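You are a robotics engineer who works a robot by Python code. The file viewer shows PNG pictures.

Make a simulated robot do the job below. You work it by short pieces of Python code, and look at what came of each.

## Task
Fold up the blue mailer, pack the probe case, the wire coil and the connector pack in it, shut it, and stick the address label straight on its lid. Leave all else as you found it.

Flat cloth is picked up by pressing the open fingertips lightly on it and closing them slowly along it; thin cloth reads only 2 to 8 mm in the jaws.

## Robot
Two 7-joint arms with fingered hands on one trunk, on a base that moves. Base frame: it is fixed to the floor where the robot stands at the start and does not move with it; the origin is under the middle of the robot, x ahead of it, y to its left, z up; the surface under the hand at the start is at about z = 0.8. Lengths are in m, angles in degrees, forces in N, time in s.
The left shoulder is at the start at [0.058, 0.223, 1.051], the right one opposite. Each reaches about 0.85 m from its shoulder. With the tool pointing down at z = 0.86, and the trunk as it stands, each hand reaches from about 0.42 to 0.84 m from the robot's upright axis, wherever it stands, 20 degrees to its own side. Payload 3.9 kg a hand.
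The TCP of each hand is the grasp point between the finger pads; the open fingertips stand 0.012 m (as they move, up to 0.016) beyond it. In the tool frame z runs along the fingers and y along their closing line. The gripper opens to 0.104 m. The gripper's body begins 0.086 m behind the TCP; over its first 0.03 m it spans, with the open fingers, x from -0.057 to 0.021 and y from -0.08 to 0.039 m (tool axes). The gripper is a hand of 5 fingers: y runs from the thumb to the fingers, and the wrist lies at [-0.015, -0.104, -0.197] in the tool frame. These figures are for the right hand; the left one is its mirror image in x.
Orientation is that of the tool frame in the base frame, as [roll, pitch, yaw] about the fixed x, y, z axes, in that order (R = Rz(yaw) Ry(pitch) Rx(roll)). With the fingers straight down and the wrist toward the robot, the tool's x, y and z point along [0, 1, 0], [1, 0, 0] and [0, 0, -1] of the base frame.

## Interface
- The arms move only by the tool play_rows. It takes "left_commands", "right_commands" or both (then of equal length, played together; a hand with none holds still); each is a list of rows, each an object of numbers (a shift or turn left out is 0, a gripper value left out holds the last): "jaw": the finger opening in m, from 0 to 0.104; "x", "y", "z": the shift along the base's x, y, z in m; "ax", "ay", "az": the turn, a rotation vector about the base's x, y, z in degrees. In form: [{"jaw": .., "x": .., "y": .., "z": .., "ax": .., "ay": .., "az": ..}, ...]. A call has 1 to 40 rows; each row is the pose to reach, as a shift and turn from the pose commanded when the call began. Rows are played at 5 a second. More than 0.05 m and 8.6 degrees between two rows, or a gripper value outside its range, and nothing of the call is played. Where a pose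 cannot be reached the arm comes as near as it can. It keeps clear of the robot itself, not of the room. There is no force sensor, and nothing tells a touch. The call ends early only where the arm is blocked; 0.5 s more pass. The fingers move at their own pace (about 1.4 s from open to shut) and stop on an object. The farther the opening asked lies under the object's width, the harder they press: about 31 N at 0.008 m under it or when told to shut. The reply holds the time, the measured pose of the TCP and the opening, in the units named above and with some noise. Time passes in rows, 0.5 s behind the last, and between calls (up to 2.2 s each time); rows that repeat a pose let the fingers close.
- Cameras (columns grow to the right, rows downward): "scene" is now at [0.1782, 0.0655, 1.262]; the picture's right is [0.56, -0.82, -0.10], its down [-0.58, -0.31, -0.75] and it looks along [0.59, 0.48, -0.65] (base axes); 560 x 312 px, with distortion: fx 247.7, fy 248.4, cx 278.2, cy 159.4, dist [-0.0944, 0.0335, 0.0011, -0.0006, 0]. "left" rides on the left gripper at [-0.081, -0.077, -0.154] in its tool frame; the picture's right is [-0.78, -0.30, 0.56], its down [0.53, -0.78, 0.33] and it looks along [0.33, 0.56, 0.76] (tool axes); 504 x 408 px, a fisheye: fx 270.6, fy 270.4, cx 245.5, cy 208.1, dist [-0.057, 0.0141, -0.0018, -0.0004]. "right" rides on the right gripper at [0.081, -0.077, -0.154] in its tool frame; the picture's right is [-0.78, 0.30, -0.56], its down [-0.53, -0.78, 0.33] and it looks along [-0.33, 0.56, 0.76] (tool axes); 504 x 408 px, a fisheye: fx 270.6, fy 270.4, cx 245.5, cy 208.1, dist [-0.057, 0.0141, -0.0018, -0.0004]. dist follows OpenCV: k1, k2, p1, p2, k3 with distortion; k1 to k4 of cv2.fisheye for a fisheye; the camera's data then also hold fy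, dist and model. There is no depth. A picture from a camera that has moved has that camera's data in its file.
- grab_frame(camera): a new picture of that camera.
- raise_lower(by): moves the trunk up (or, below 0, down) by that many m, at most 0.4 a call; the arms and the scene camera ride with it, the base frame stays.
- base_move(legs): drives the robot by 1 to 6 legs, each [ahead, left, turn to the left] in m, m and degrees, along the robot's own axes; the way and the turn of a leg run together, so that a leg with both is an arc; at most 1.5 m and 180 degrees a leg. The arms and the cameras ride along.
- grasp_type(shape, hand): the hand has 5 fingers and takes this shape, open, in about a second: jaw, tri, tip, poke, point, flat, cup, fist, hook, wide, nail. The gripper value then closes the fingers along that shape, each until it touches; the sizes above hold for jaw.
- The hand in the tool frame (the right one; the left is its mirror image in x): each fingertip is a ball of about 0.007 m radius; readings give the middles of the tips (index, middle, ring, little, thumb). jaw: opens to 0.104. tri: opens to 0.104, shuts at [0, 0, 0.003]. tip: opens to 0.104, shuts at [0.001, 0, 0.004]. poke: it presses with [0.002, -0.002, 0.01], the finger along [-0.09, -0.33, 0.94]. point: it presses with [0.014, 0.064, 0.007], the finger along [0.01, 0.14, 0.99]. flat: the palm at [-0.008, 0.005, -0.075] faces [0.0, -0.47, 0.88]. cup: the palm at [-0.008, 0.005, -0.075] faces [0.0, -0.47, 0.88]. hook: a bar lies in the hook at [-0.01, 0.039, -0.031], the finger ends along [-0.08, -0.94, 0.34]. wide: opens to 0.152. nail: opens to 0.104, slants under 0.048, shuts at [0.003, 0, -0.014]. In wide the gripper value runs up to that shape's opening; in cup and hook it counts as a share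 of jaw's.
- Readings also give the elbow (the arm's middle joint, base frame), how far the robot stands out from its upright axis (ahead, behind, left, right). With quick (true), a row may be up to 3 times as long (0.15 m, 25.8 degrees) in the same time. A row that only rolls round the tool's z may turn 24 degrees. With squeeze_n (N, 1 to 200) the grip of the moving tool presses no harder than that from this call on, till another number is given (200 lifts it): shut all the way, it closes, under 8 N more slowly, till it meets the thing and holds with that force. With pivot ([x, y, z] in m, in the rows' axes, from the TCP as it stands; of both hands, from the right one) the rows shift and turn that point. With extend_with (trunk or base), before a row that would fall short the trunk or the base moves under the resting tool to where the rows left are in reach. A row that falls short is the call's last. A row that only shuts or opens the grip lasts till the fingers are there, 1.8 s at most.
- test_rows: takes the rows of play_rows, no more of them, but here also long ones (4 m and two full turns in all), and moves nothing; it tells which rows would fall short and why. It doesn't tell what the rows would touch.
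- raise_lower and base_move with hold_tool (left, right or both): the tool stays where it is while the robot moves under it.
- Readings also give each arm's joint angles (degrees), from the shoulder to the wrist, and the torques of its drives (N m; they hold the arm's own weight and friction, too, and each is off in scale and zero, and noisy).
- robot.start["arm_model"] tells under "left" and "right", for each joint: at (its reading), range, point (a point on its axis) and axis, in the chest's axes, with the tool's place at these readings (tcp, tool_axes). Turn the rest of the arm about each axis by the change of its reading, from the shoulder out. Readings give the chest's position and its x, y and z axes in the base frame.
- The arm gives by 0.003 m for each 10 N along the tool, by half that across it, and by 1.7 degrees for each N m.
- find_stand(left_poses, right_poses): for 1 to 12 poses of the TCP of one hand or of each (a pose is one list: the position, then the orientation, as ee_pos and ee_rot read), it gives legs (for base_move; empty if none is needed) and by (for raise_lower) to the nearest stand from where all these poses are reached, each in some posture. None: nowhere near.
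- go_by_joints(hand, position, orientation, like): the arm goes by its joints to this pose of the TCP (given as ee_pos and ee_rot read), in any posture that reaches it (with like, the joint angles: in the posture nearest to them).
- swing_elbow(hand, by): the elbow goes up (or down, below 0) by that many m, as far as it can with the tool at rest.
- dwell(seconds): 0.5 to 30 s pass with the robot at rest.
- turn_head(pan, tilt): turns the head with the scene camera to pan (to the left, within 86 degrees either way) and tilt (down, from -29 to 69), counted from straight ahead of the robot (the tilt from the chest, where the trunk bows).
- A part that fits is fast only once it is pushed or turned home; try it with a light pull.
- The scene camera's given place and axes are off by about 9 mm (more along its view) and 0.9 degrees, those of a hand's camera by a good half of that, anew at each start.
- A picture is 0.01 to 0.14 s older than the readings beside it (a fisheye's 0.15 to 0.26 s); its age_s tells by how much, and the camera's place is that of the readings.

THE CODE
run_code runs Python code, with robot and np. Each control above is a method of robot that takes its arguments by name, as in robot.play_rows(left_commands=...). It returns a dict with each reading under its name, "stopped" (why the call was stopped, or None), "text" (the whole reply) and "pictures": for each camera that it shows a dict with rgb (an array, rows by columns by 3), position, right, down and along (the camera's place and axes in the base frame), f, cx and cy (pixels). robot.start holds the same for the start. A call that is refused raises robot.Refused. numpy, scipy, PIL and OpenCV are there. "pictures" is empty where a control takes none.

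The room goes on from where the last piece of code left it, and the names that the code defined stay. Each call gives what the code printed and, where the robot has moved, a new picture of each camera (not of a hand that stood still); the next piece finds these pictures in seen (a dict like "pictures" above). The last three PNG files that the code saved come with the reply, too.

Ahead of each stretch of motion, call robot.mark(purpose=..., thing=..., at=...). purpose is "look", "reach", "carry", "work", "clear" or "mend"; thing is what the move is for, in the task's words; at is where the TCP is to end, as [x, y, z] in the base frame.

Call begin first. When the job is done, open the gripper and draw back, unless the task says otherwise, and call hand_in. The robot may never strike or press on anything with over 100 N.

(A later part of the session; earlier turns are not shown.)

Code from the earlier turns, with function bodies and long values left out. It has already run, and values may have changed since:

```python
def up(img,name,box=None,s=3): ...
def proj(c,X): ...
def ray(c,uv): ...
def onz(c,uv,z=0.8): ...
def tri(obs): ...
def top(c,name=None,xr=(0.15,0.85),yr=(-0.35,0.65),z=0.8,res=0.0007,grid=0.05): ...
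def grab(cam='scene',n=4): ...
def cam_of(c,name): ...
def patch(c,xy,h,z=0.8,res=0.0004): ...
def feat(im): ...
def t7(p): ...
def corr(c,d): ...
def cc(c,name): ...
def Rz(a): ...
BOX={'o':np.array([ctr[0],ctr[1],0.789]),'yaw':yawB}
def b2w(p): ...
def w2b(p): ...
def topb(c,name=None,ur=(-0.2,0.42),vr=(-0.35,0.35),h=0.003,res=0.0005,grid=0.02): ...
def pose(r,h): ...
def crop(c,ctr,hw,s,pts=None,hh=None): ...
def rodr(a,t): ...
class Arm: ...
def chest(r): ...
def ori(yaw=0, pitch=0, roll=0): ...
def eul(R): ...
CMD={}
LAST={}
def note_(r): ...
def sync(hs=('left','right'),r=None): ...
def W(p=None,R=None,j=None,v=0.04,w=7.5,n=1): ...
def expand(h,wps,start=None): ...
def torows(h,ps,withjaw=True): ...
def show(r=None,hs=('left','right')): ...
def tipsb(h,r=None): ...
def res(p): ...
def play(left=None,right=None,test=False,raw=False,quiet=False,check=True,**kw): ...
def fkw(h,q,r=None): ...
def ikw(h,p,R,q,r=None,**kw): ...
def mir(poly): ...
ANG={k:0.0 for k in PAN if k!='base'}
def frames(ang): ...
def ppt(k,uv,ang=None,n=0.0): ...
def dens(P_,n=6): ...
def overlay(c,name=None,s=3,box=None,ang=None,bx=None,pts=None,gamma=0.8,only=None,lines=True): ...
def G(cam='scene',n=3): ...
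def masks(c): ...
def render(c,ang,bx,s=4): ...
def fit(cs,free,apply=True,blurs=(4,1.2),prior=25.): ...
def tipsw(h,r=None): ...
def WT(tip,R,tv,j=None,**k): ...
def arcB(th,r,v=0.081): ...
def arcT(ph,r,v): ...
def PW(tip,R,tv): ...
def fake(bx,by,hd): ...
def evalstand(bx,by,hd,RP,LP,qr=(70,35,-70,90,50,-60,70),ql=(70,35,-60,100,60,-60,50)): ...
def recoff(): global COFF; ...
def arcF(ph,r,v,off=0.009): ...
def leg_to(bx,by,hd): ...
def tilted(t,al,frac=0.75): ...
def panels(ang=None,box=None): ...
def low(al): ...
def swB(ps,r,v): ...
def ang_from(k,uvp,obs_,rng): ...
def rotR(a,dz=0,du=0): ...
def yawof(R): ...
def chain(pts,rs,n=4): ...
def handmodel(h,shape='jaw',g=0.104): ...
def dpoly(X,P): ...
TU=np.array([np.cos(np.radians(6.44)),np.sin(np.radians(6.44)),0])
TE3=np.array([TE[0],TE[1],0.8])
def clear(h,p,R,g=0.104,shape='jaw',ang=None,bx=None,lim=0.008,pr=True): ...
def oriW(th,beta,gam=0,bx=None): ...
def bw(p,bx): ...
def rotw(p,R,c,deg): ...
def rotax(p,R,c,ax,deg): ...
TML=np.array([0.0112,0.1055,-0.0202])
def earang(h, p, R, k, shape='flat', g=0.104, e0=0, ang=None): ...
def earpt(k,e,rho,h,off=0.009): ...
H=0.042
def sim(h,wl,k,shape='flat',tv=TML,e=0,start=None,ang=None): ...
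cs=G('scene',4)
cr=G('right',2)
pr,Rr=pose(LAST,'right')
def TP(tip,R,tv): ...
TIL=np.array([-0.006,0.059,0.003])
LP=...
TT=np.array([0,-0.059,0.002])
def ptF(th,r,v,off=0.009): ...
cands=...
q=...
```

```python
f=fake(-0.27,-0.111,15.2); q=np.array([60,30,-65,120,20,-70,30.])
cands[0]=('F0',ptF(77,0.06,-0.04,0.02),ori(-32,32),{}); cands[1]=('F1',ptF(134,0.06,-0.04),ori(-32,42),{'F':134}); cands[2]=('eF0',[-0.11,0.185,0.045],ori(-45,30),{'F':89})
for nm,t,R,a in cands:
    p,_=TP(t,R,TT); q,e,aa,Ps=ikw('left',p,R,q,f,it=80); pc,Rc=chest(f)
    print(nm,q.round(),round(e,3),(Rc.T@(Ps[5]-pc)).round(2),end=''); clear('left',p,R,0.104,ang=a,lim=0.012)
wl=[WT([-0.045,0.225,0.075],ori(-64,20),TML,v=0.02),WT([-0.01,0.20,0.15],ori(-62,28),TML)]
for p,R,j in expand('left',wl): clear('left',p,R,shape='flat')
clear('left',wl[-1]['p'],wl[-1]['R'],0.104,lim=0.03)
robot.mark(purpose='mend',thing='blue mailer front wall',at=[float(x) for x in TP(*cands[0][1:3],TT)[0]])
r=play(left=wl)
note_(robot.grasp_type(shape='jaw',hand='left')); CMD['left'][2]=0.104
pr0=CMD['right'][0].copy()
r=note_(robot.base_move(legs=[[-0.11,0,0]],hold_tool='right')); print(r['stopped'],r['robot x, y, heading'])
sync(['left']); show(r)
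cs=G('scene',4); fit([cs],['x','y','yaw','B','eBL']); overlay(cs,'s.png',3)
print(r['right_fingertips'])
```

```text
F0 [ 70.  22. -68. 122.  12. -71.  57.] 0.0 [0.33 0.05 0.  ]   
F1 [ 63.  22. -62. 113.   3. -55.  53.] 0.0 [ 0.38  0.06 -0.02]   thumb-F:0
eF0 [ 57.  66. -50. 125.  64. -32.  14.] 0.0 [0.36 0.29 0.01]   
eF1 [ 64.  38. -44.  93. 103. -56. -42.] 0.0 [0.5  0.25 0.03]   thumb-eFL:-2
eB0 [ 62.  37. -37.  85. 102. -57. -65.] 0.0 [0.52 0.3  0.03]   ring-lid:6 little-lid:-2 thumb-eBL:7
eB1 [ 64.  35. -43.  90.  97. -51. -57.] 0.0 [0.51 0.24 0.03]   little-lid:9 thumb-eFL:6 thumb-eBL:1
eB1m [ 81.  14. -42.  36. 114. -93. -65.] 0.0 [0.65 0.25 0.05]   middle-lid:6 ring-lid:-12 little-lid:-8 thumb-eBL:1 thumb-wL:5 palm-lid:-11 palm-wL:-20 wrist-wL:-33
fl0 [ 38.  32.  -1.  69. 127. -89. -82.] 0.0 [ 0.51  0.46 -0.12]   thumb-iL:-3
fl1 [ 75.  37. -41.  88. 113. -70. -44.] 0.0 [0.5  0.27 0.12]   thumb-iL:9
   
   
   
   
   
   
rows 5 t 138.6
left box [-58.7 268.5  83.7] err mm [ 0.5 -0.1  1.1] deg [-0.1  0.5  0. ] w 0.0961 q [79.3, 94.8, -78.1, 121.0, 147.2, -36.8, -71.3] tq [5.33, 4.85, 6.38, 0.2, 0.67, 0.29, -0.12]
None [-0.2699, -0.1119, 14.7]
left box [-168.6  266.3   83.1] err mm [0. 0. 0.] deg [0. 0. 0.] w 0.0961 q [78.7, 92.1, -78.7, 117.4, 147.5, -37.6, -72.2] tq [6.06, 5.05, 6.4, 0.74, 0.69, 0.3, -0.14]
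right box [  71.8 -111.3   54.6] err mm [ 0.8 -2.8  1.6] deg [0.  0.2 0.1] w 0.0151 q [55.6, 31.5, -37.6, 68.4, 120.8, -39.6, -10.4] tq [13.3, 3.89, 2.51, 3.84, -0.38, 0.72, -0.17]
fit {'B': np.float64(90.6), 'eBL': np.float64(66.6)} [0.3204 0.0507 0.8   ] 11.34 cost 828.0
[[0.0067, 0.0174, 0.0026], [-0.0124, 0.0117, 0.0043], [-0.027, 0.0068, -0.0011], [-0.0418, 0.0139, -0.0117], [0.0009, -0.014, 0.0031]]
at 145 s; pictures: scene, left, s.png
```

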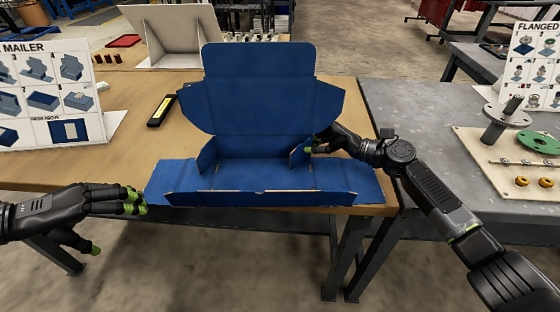

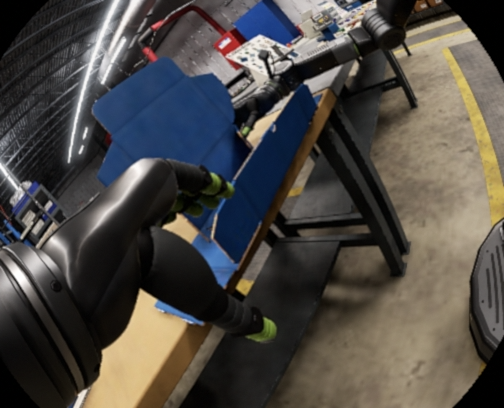

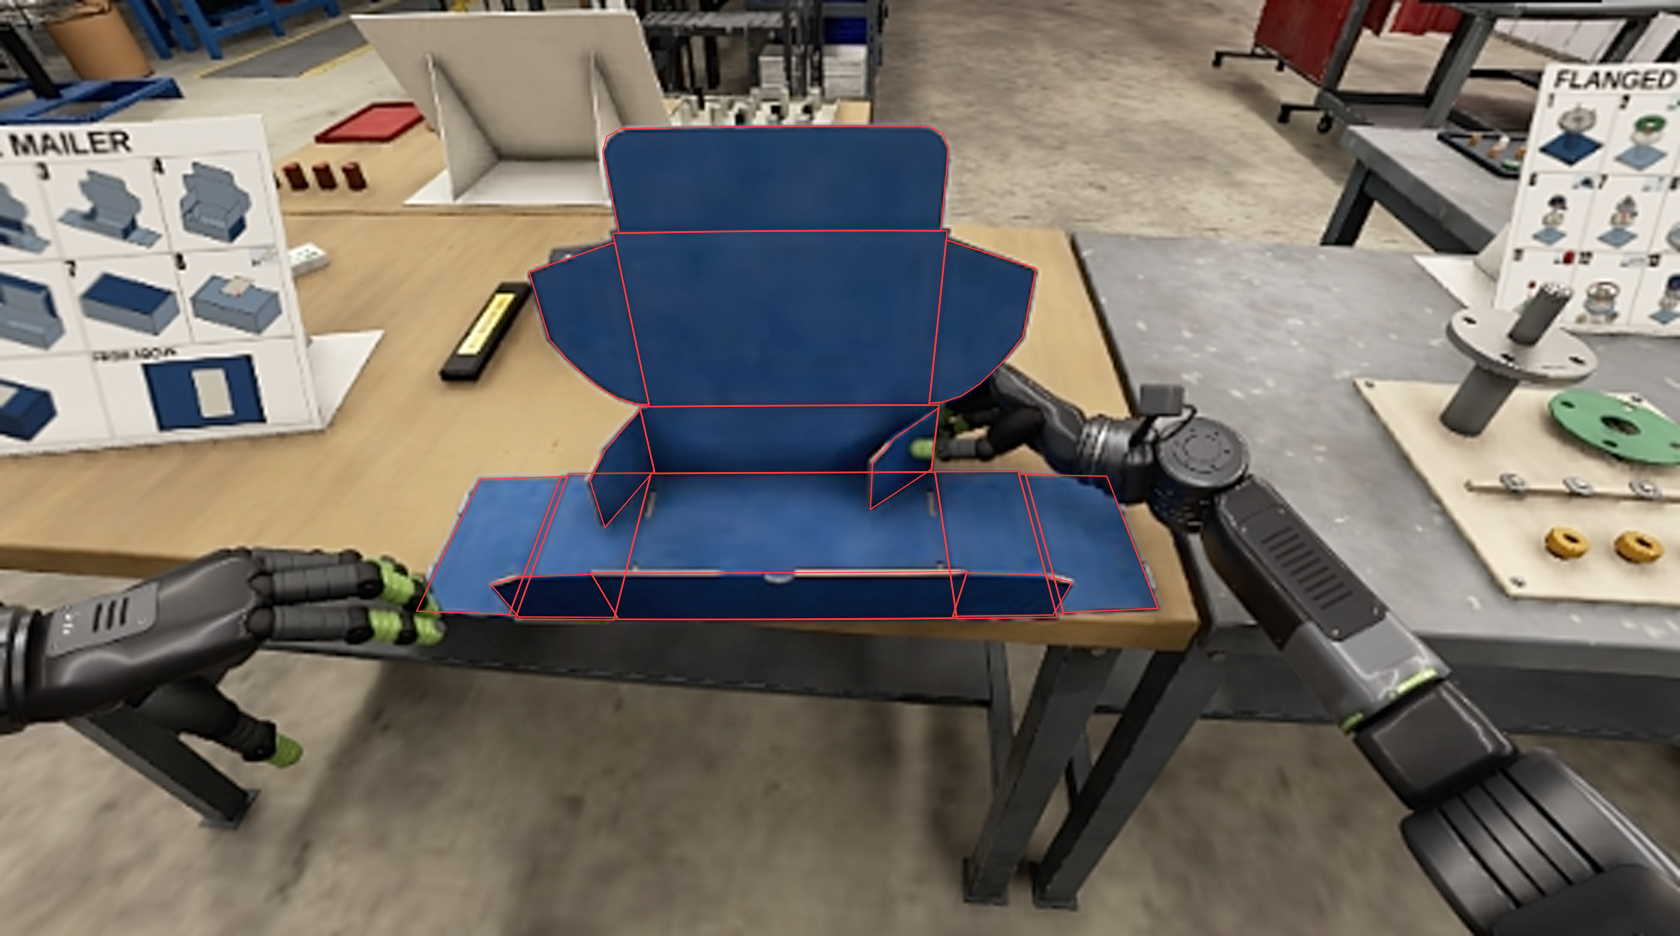

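```python
def hh(pl,Rl,gl,sl='jaw',pr=None,Rr=None,gr=None,sr='jaw'):
    if pr is None: pr,Rr=pose(LAST,'right'); gr=LAST['right_grip_width']
    A=np.vstack([np.c_[S[:,:3]@Rl.T+pl,S[:,3]] for S in handmodel('left',sl,gl).values()]); B_=np.vstack([np.c_[S[:,:3]@Rr.T+pr,S[:,3]] for S in handmodel('right',sr,gr).values()])
    return round(float((np.linalg.norm(A[:,None,:3]-B_[None,:,:3],axis=2)-A[:,None,3]-B_[None,:,3]).min()),3)
def qs(h,wl,every=3,start=None):
    q=np.array(LAST[h+'_joint angles']); ps=expand(h,wl,start)
    for i,(p,R,j) in enumerate(ps):
        q,e,a,Ps=ikw(h,p,R,q,it=40)
        if i%every==0 or i==len(ps)-1: print(i,q.round(),round(e,3))
V=-0.085
wl=[WT([-0.19,0.10,0.06],ori(-40,32),TT,v=0.045),WT([-0.135,V+0.02,0.06],ori(-28,34),TT,v=0.045),WT(ptF(77,0.06,V,0.016),ori(-26,34),TT,v=0.02)]
wl+=[WT(ptF(th,0.06,V),ori(-26,pi),TT) for th,pi in ((86,35),(96,37),(106,39),(116,41),(125,43),(132,44),(136,45))]
wl+=[W(n=1)]
for i,(p,R,j) in enumerate(expand('left',wl)):
    print(i,w2b(p+R@TT).round(3),hh(p,R,j),end=''); clear('left',p,R,j,ang={'F':earang('left',p,R,'F','jaw',e0=77)})
qs('left',wl); r=play(left=wl,test=True)
```

```text
0 [-0.214  0.254  0.055] 0.343   
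1 [-0.208  0.216  0.056] 0.311   
2 [-0.202  0.177  0.057] 0.281   
3 [-0.196  0.139  0.059] 0.251   
4 [-0.19  0.1   0.06] 0.223   
5 [-0.176  0.059  0.06 ] 0.189   
6 [-0.163  0.018  0.06 ] 0.158   
7 [-0.149 -0.024  0.06 ] 0.129   
8 [-0.135 -0.065  0.06 ] 0.102   
9 [-0.123 -0.075  0.058] 0.088   
10 [-0.111 -0.085  0.056] 0.074   
11 [-0.095 -0.085  0.06 ] 0.068   thumb-F:0
12 [-0.085 -0.085  0.062] 0.067   thumb-F:0
13 [-0.074 -0.085  0.061] 0.066   thumb-F:0
14 [-0.064 -0.085  0.059] 0.064   thumb-F:6
15 [-0.055 -0.085  0.055] 0.062   
16 [-0.049 -0.085  0.052] 0.059   
17 [-0.045 -0.085  0.049] 0.058   
18 [-0.045 -0.085  0.049] 0.058   
0 [ 61.  90. -61. 123. 137. -28. -58.] 0.0
3 [ 48.  68. -43. 136.  56. -34.  22.] 0.0
6 [ 59.  38. -57. 134.  21. -62.  47.] 0.0
9 [ 68.  19. -68. 120.   8. -71.  58.] 0.0
12 [ 69.  17. -68. 113.   5. -66.  58.] 0.0
15 [ 64.  17. -65. 109.  -2. -57.  58.] 0.0
18 [ 62.  16. -64. 107.  -6. -54.  58.] 0.0
19 rows: every row is in reach
left fingertips at the last pose, as now bent (base frame): [[0.372, -0.067, 0.931], [0.378, -0.052, 0.932], [0.38, -0.036, 0.934], [0.368, -0.017, 0.945], [0.292, -0.04, 0.849]]
at 147 s; pictures: scene
```

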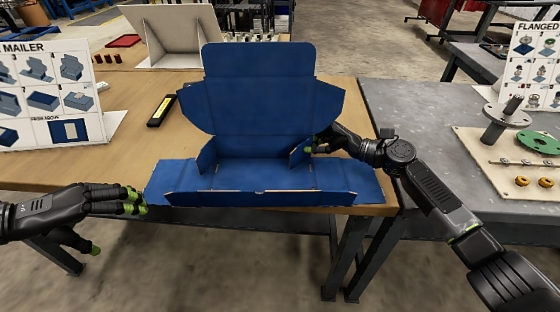

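```python
cs=G('scene',2); fit([cs],['x','y','yaw','B'])
wl=[WT([-0.19,0.10,0.06],ori(-40,32),TT,v=0.045),WT([-0.135,V+0.02,0.06],ori(-28,34),TT,v=0.045),WT(ptF(77,0.06,V,0.016),ori(-26,34),TT,v=0.02)]
wl+=[WT(ptF(th,0.06,V),ori(-26,pi),TT) for th,pi in ((86,35),(96,37),(106,39),(116,41),(125,43),(131,44),(135,45))]
robot.mark(purpose='work',thing='blue mailer front wall',at=[float(x) for x in wl[-1]['p']])
r=play(left=wl); show(r,['right'])
ANG['F']=132
cs=G('scene',4); cl=G('left',2); fit([cs],['x','y','yaw','B','eBL']); overlay(cs,'s.png',5,box=(100,90,440,240),pts=tipsw('left')); overlay(cl,'l.png',2,pts=tipsw('left'))
print(r['right_fingertips']); print(tipsb('left').round(3))
```

```text
fit {'B': np.float64(90.7)} [0.3205 0.051  0.8   ] 11.31 cost 896.2
rows 18 t 155.1
left box [ -11.9 -101.5   93.4] err mm [-2.2  1.1  0.5] deg [0.  0.5 0.1] w 0.1011 q [67.6, 19.4, -70.8, 108.1, -6.4, -54.7, 65.6] tq [14.49, -0.78, 6.52, 1.64, -1.36, 0.36, -0.19]
right box [  72.9 -111.9   55. ] err mm [ 1.3 -2.7  2. ] deg [ 0.1  0.4 -0.1] w 0.015 q [55.7, 31.8, -37.8, 69.2, 120.5, -39.2, -9.7] tq [14.38, 2.87, 3.03, 6.05, 0.32, -0.44, -0.01]
fit {'B': np.float64(91.6), 'eBL': np.float64(66.4)} [0.324  0.0528 0.8   ] 10.02 cost 758.9
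[[0.005, 0.0168, 0.0028], [-0.0104, 0.0123, 0.0037], [-0.0268, 0.0084, -0.0014], [-0.0418, 0.0139, -0.0117], [0.0006, -0.0132, 0.002]]
[[ 0.023 -0.128  0.132]
 [ 0.032 -0.112  0.132]
 [ 0.037 -0.097  0.134]
 [ 0.029 -0.076  0.146]
 [-0.052 -0.085  0.049]]
at 155 s; pictures: scene, left, s.png, l.png
```

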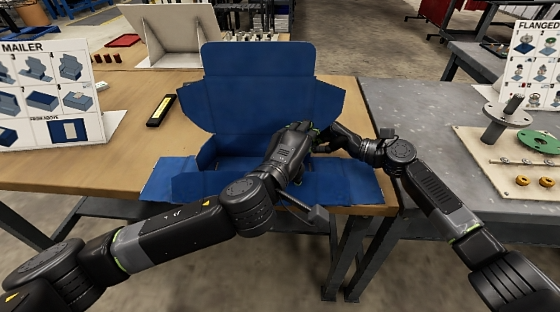

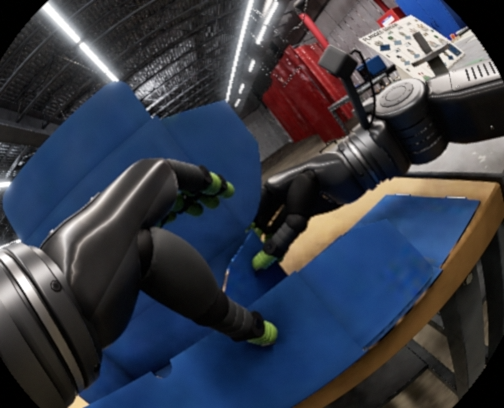

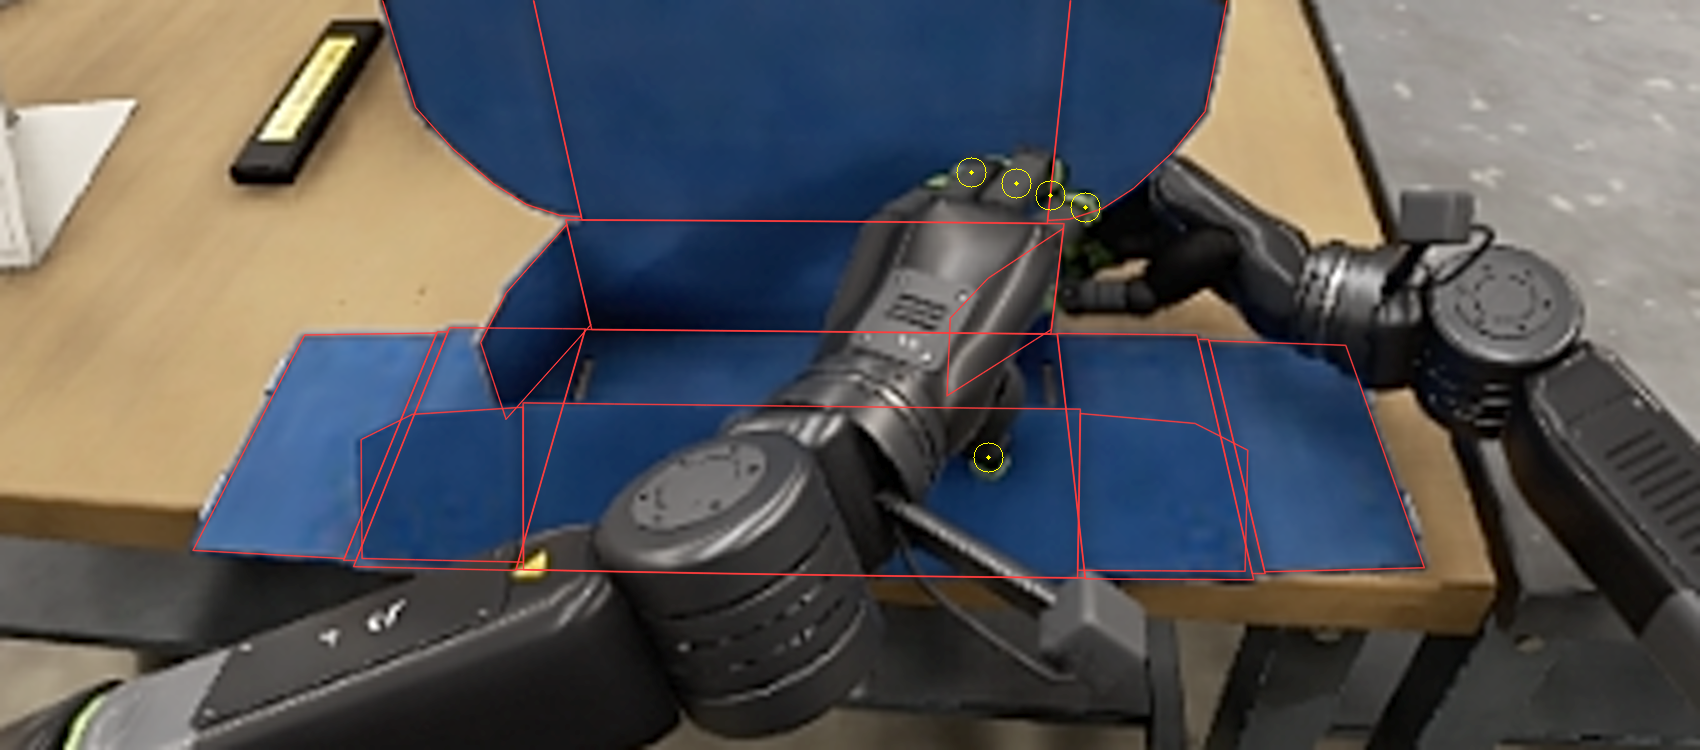

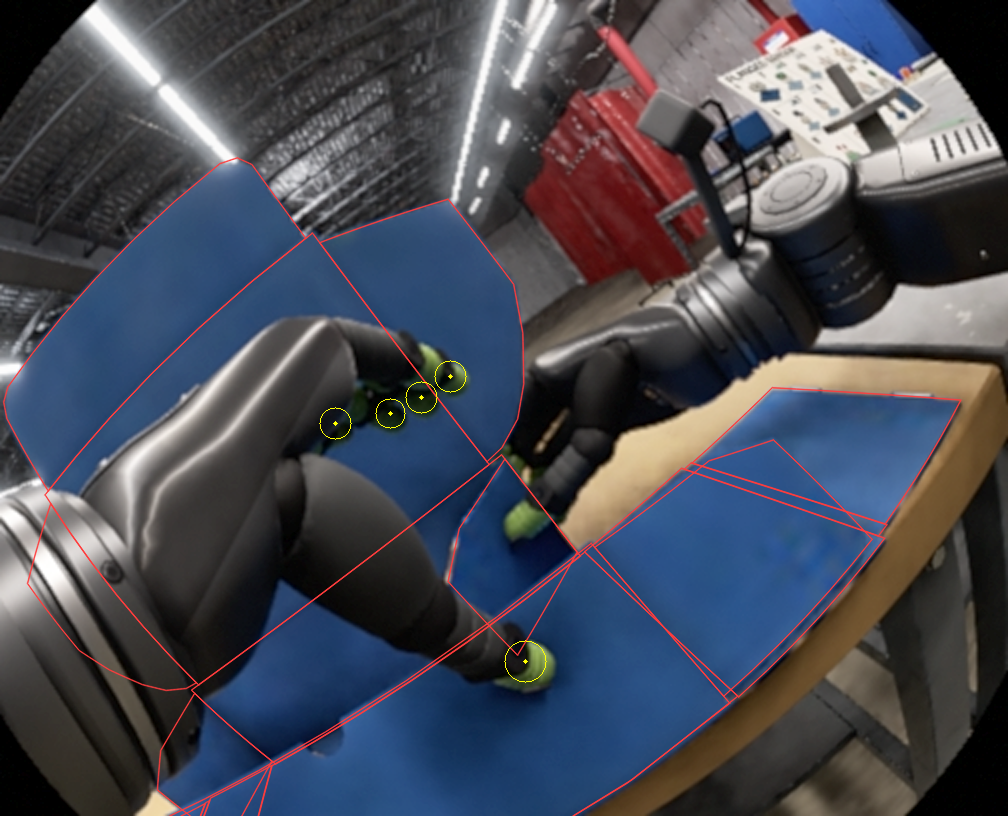

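```python
ANG['F']=89
wl=[WT(ptF(118,0.062,V,0.012),ori(-26,43),TT),WT(ptF(100,0.062,V,0.014),ori(-27,40),TT),WT([-0.118,V+0.02,0.06],ori(-29,36),TT,v=0.025),WT([-0.155,0.06,0.055],ori(-38,33),TT,v=0.045),WT([-0.165,0.175,0.047],ori(-42,32),TT)]
p0,R0_,_=CMD['right']; p1,R1=rotw(p0,R0_,p0,7)
robot.mark(purpose='reach',thing='blue mailer left front ear',at=[float(x) for x in wl[-1]['p']])
r=play(left=wl,right=[W(n=5),W(p1,R1,n=5)])
cs=G('scene',4); cl=G('left',2); fit([cs],['x','y','yaw','B','eBL']); overlay(cs,'s.png',5,box=(100,90,440,240),pts=tipsw('left')); overlay(cl,'l.png',2,pts=tipsw('left'))
print(r['right_fingertips']); print(tipsb('left').round(3)); print(tipsb('right').round(3))
```

```text
rows 10 t 158.3
left box [-128.2  141.9   78.9] err mm [ 0.4 -0.3 -1.1] deg [-0.1  0.1 -0.2] w 0.0994 q [86.6, 75.4, -88.7, 125.9, 64.2, -13.5, 17.1] tq [8.93, 2.21, 6.83, 1.16, -0.17, 1.07, 0.0]
right box [  70.9 -110.2   55.7] err mm [ 0.5 -1.5  2.7] deg [0.2 0.5 0.2] w 0.0145 q [59.3, 28.2, -36.3, 59.3, 123.6, -51.1, -16.3] tq [16.45, 4.01, 3.46, 5.2, 0.44, 0.32, -0.05]
fit {'B': np.float64(90.3), 'eBL': np.float64(66.4)} [0.319  0.0523 0.8   ] 10.83 cost 817.6
[[0.005, 0.0168, 0.0028], [-0.011, 0.0121, 0.004], [-0.0275, 0.0081, -0.0004], [-0.0418, 0.0139, -0.0117], [0.0005, -0.0131, 0.0032]]
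[[-0.089  0.103  0.107]
 [-0.076  0.115  0.106]
 [-0.066  0.127  0.109]
 [-0.065  0.148  0.125]
 [-0.158  0.178  0.045]]
[[ 0.087 -0.103  0.064]
 [ 0.089 -0.107  0.048]
 [ 0.092 -0.117  0.033]
 [ 0.104 -0.129  0.026]
 [ 0.062 -0.112  0.051]]
at 158 s; pictures: scene, right, left, s.png, l.png
```

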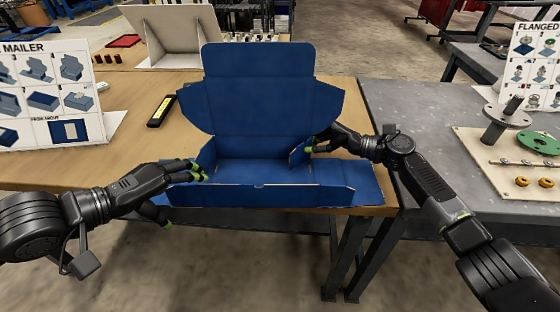

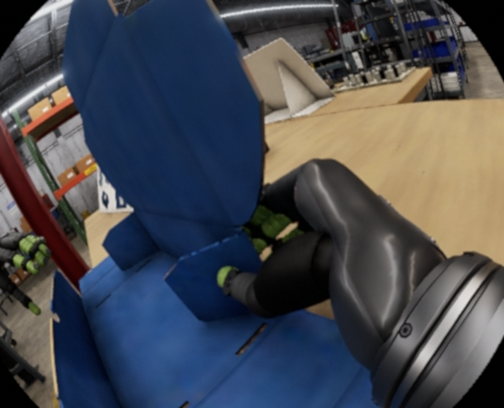

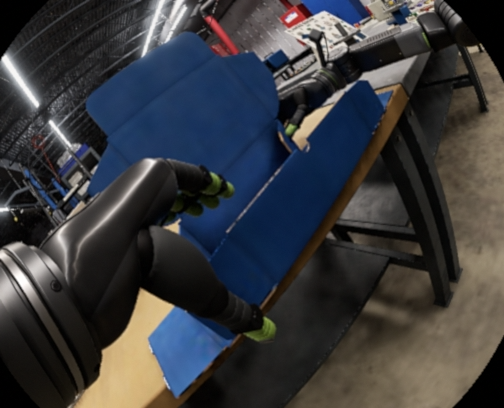

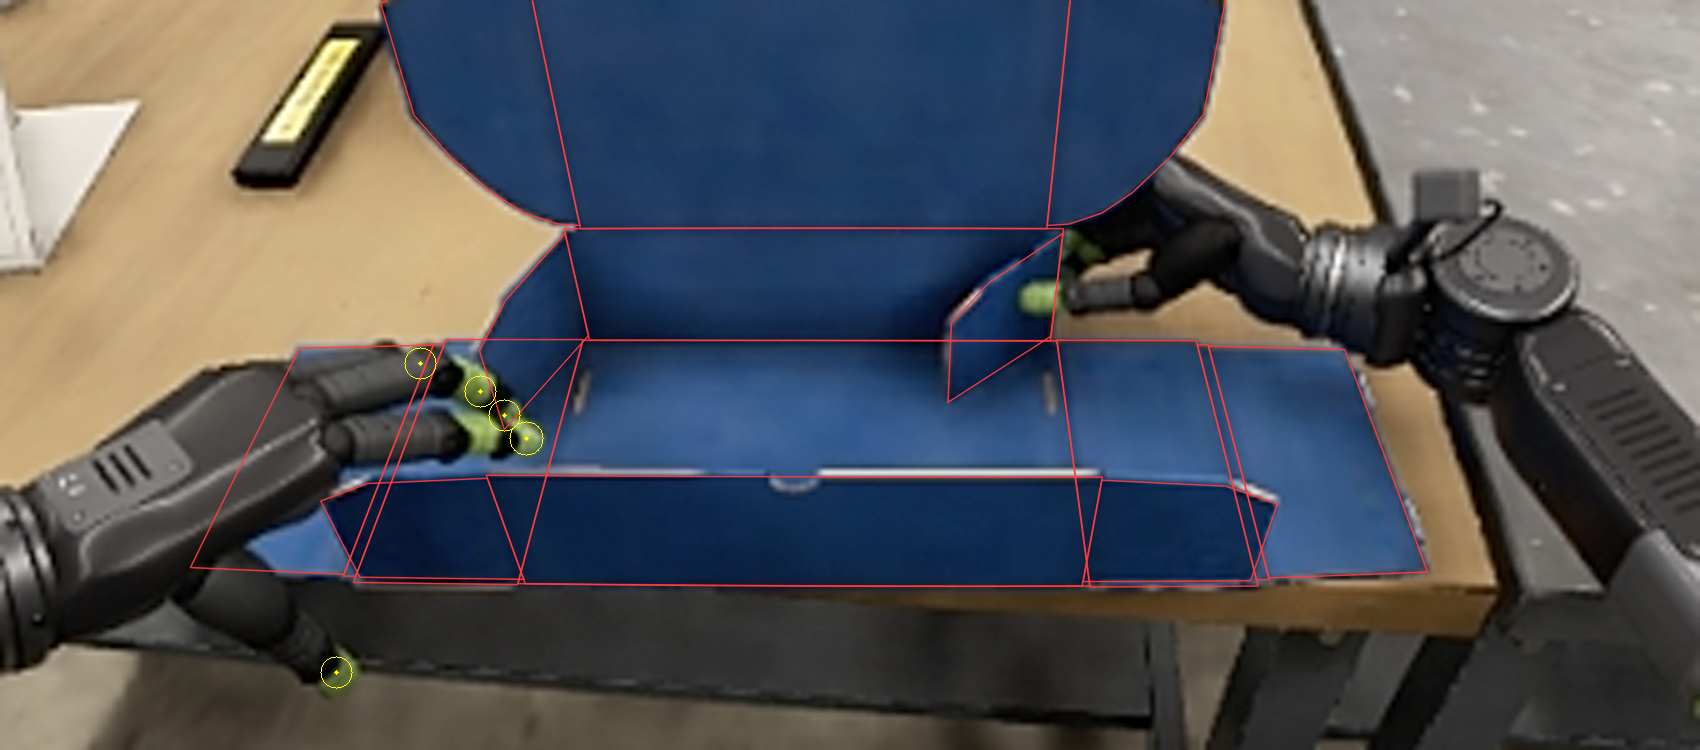

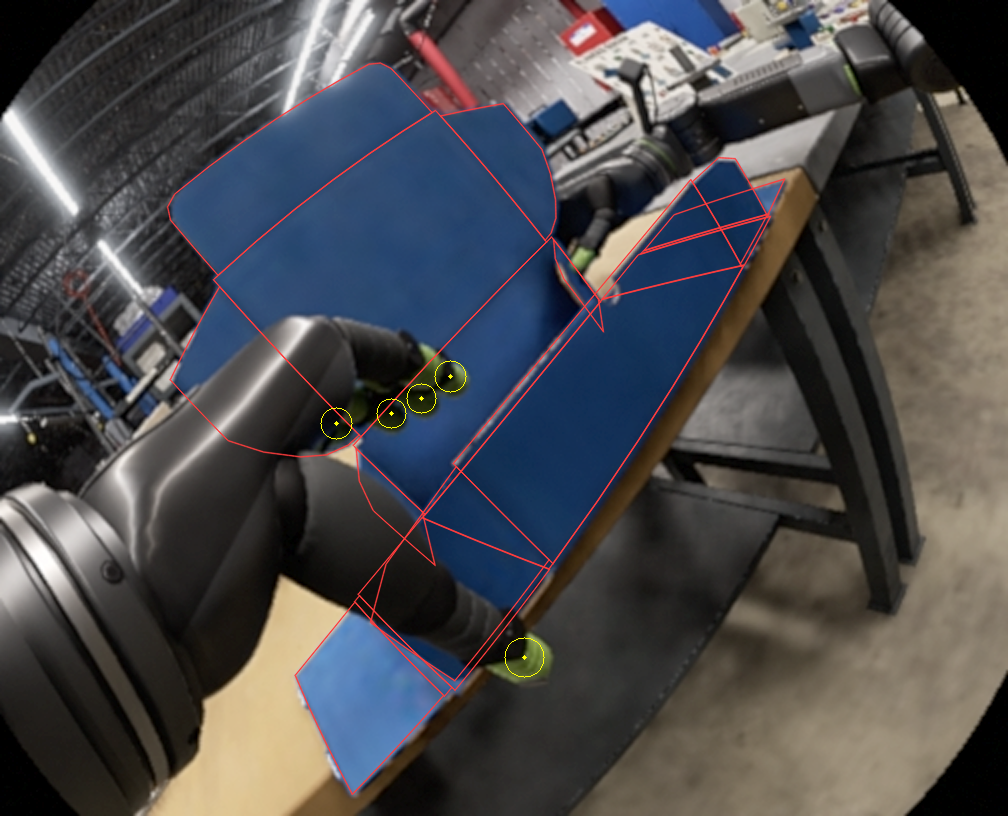

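```python
ANG['F']=91; Hh=0.04
def earplan():
    A=[WT([-0.105,0.187,Hh],ori(-42,34),TT,v=0.03)]
    A+=[WT(earpt('eFL',e,0.06,Hh),ori(y,34,ro),TT) for e,y,ro in ((0,-43,0),(18,-47,0),(38,-53,2),(58,-60,4),(78,-67,6),(96,-74,9),(112,-79,12))]+[W(n=1)]
    B_=[WT([-0.02,0.145,Hh],ori(-80,34,16),TT),WT([-0.005,0.182,Hh],ori(-82,34,20),TT),WT([0.03,0.18,Hh],ori(-84,34,24),TT)]
    B_+=[WT(earpt('eBL',e,0.062,Hh),ori(-84,34,24),TT) for e in (66,82,98,112)]+[W(n=1),WT([0.012,0.16,Hh+0.005],ori(-83,36,20),TT,v=0.025),WT([-0.02,0.26,0.06],ori(-80,45,10),TT)]
    return A,B_
A,B_=earplan()
sim('left',A,'eFL','jaw',TT); sim('left',B_,'eBL','jaw',TT,e=66,start=expand('left',A)[-1],ang={'eFL':88})
r=play(left=A+B_,test=True)
```

```text
0 [-0.131  0.182  0.043] 0.0   
1 [-0.105  0.187  0.04 ] 0.0   
2 [-0.09   0.188  0.04 ] 0.0   thumb-eFL:1
3 [-0.071  0.187  0.04 ] 17.0   thumb-eFL:0
4 [-0.051  0.18   0.04 ] 37.0   thumb-eFL:0
5 [-0.035  0.167  0.04 ] 57.0   thumb-eFL:0
6 [-0.024  0.149  0.04 ] 77.0   thumb-eFL:0
7 [-0.021  0.13   0.04 ] 95.0   thumb-eFL:0
8 [-0.022  0.113  0.04 ] 111.0   thumb-eFL:0
9 [-0.022  0.113  0.04 ] 111.0   thumb-eFL:0
0 [-0.02   0.145  0.04 ] 66.0   thumb-eFL:8
1 [-0.005  0.182  0.04 ] 66.0   
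2 [0.03 0.18 0.04] 66.0   little-lid:3
3 [0.03  0.161 0.04 ] 66.0   little-lid:4 thumb-eBL:1
4 [0.022 0.145 0.04 ] 81.0   thumb-eBL:0
5 [0.02  0.128 0.04 ] 97.0   thumb-eFL:2 thumb-eBL:0
6 [0.022 0.113 0.04 ] 111.0   thumb-eFL:-1 thumb-eBL:0
7 [0.022 0.113 0.04 ] 111.0   thumb-eFL:-1 thumb-eBL:0
8 [0.017 0.136 0.042] 111.0   thumb-eFL:8
9 [0.012 0.16  0.045] 111.0   
10 [0.001 0.193 0.05 ] 111.0   
11 [-0.009  0.227  0.055] 111.0   
12 [-0.02  0.26  0.06] 111.0   
23 rows: every row is in reach
left fingertips at the last pose, as now bent (base frame): [[0.274, 0.224, 0.941], [0.291, 0.231, 0.943], [0.304, 0.239, 0.948], [0.308, 0.261, 0.961], [0.25, 0.305, 0.859]]
at 158 s; pictures: scene
```

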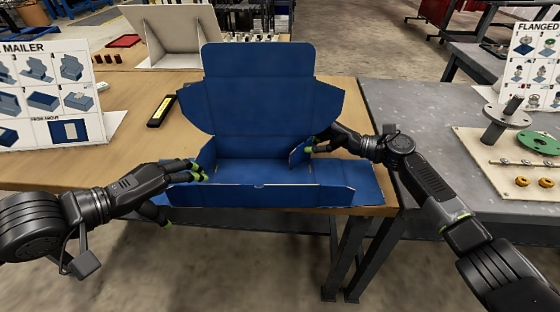

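```python
robot.mark(purpose='work',thing='blue mailer left front ear',at=[float(x) for x in A[-2]['p']])
r=play(left=A+[B_[0],WT([-0.008,0.185,Hh],ori(-84,34,18),TT)])
ANG['eFL']=87
cs=G('scene',4); cl=G('left',2); cr=G('right',2); fit([cs],['x','y','yaw','B']); overlay(cs,'s.png',5,box=(100,90,440,240),pts=tipsw('left')); overlay(cl,'l.png',2,pts=tipsw('left')); overlay(cr,'r.png',4,box=(0,180,250,400))
```

```text
rows 13 t 161.9
left box [ -3.3 138.6  74.8] err mm [0.3 1.3 0.2] deg [-0.2  0.1  0.1] w 0.0992 q [72.5, 48.9, -60.5, 80.8, 135.4, -50.6, -85.2] tq [15.69, 3.27, 6.89, 2.11, 0.86, 0.3, -0.11]
fit {'B': np.float64(91.4)} [0.3161 0.0498 0.8   ] 12.73 cost 704.1
at 162 s; pictures: scene, left, s.png, l.png, r.png
```

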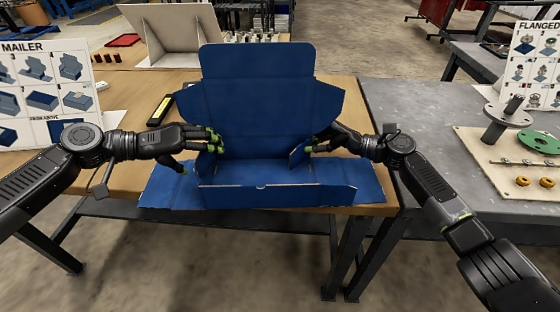

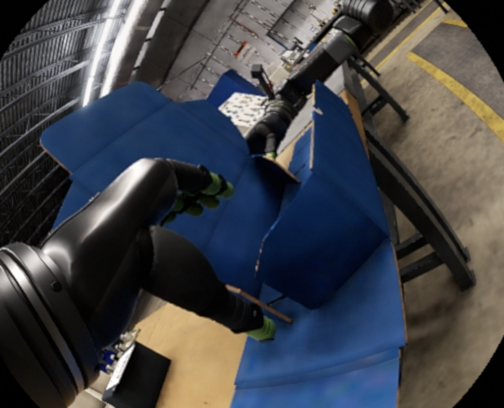

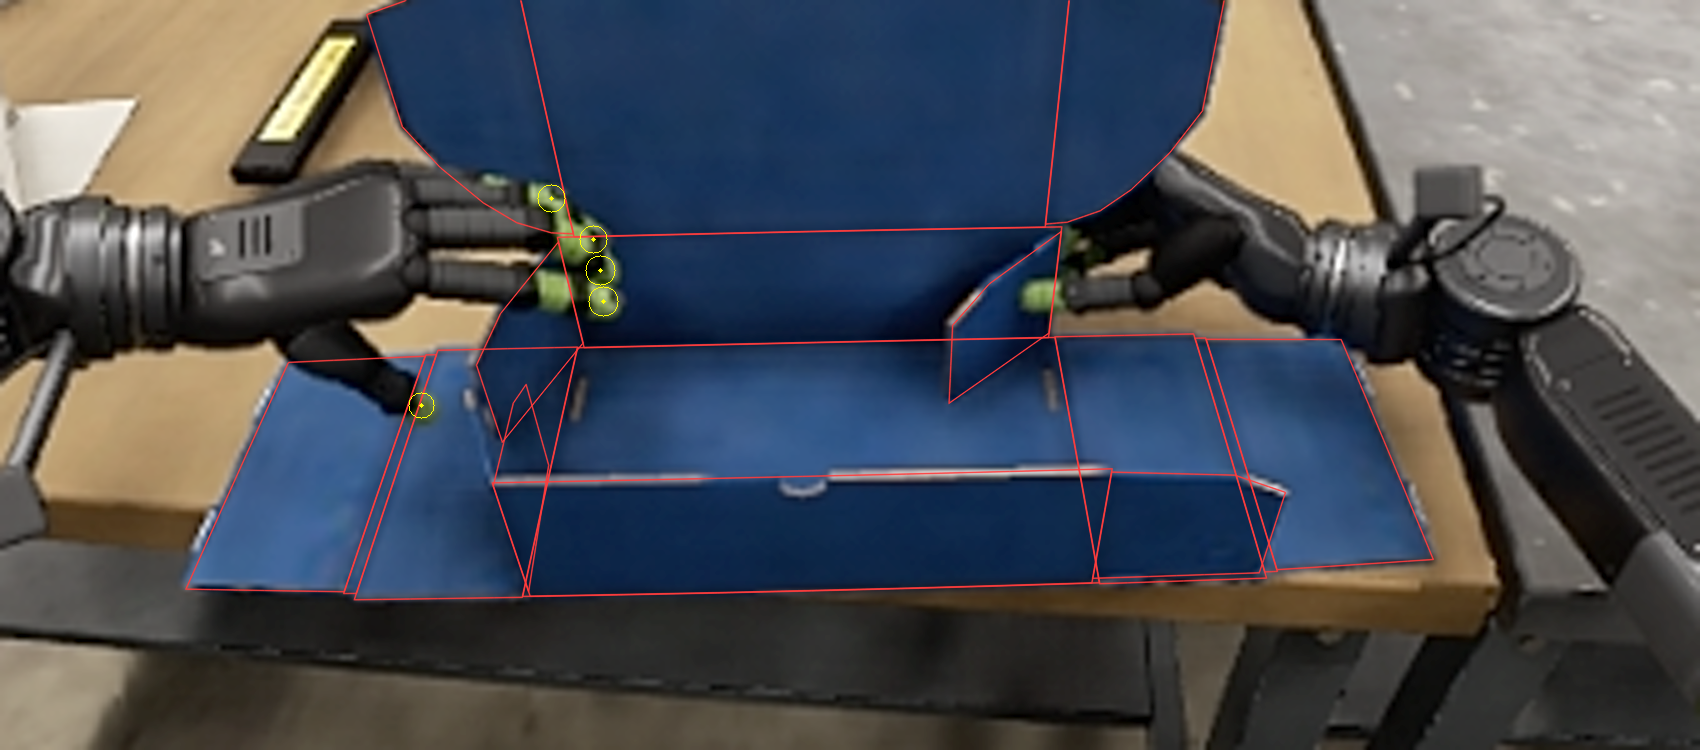

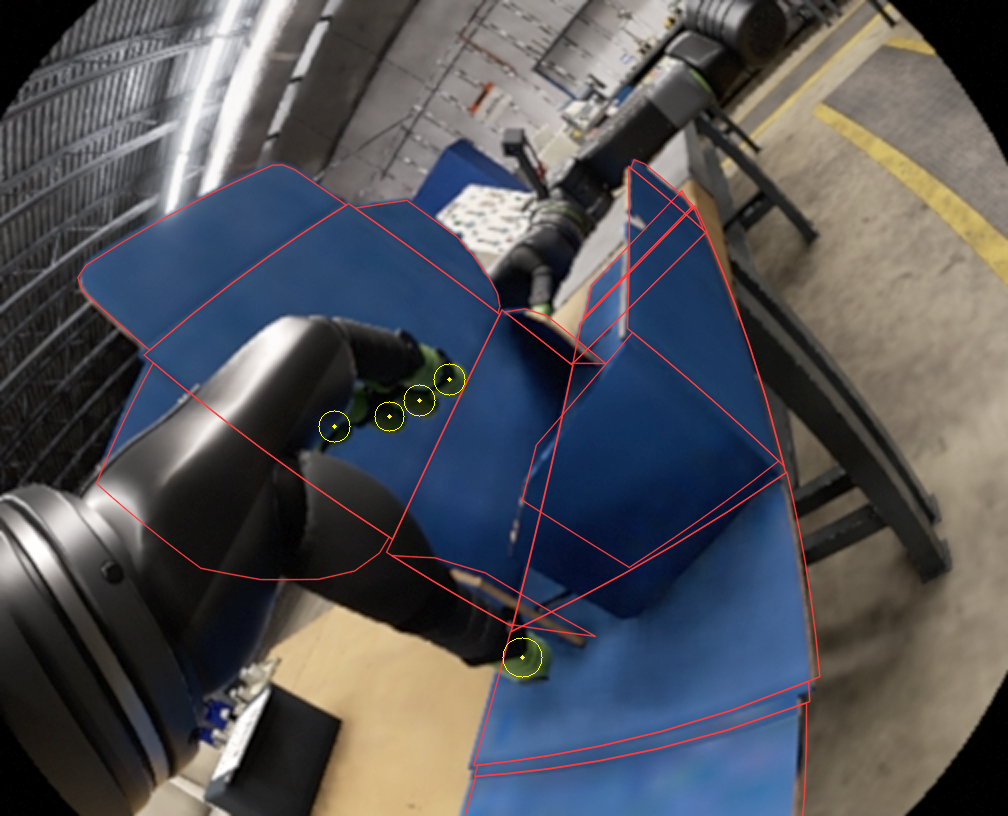

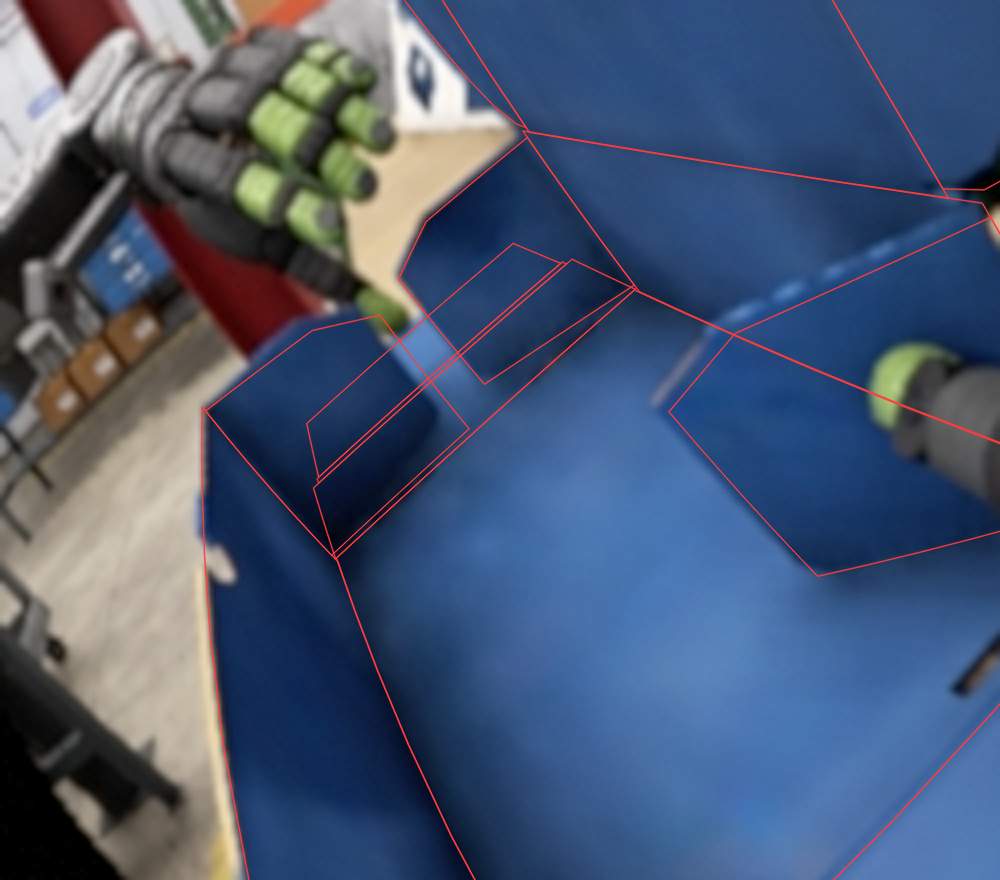

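```python
rg=np.arange(40,140,.5)
print(ang_from('eFL',(-85.5,204.5),[(cl,(635/2,617/2))],rg),ang_from('eFL',(-141,204.5),[(cl,(512/2,555/2))],rg),ang_from('eBL',(85.5,204.5),[(cl,(584/2,642/2))],rg))
ANG['eFL']=70; ANG['eBL']=65
B_=[WT([0.028,0.178,Hh],ori(-88,34,22),TT)]+[WT(earpt('eBL',e,0.06,Hh),ori(-88,36,22),TT) for e in (66,84,100,115,128)]+[W(n=1),WT([0.017,0.135,Hh],ori(-87,36,20),TT,v=0.022),WT([0.0,0.178,Hh],ori(-84,35,16),TT,v=0.025)]
sim('left',B_,'eBL','jaw',TT,e=65)
r=play(left=B_,test=True)
```

```text
(np.float64(0.23808391401442092), np.float64(65.5)) (np.float64(2.7034441004439325), np.float64(63.5)) (np.float64(3.223422282913001), np.float64(63.0))
0 [0.028 0.178 0.04 ] 65.0   little-lid:7
1 [0.031 0.16  0.04 ] 65.0   little-lid:4 thumb-eBL:1
2 [0.024 0.143 0.04 ] 83.0   thumb-eFL:7 thumb-eBL:0
3 [0.022 0.126 0.04 ] 99.0   thumb-eFL:7 thumb-eBL:0
4 [0.024 0.11  0.04 ] 115.0   thumb-eBL:1
5 [0.03  0.098 0.04 ] 128.0   little-lid:5 thumb-eBL:1
6 [0.03  0.098 0.04 ] 128.0   little-lid:5 thumb-eBL:1
7 [0.023 0.116 0.04 ] 128.0   
8 [0.017 0.135 0.04 ] 128.0   thumb-eFL:1
9 [0.008 0.157 0.04 ] 128.0   thumb-eFL:4
10 [0.    0.178 0.04 ] 128.0   
11 rows: every row is in reach
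left fingertips at the last pose, as now bent (base frame): [[0.302, 0.13, 0.905], [0.318, 0.137, 0.909], [0.331, 0.145, 0.915], [0.334, 0.164, 0.932], [0.277, 0.224, 0.84]]
at 162 s; pictures: scene
```

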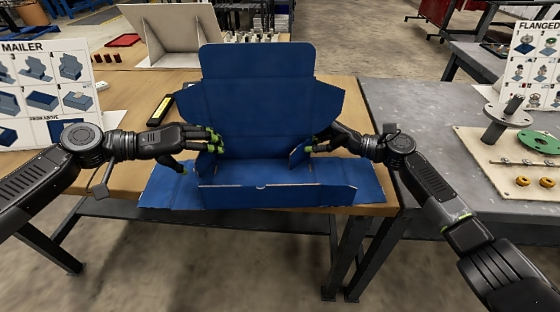

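```python
ANG['eFL']=65
robot.mark(purpose='work',thing='blue mailer left back ear',at=[float(x) for x in B_[5]['p']])
r=play(left=B_[:6])
ANG['eBL']=126
cs=G('scene',4); cl=G('left',2); cr=G('right',2); fit([cs],['x','y','yaw','B']); overlay(cs,'s.png',5,box=(100,90,440,240),pts=tipsw('left')); overlay(cl,'l.png',2,pts=tipsw('left')); overlay(cr,'r.png',4,box=(0,180,250,400))
```

```text
rows 6 t 163.6
left box [30.  52.4 76.2] err mm [-0.6  1.3  0. ] deg [ 0.2  0.1 -0.3] w 0.1013 q [75.2, 38.7, -64.3, 79.1, 131.6, -41.6, -84.0] tq [15.95, 2.13, 7.37, 3.6, 0.94, 0.59, -0.05]
fit {'B': np.float64(91.6)} [0.3154 0.048  0.8   ] 13.56 cost 850.1
at 164 s; pictures: scene, left, s.png, l.png, r.png
```

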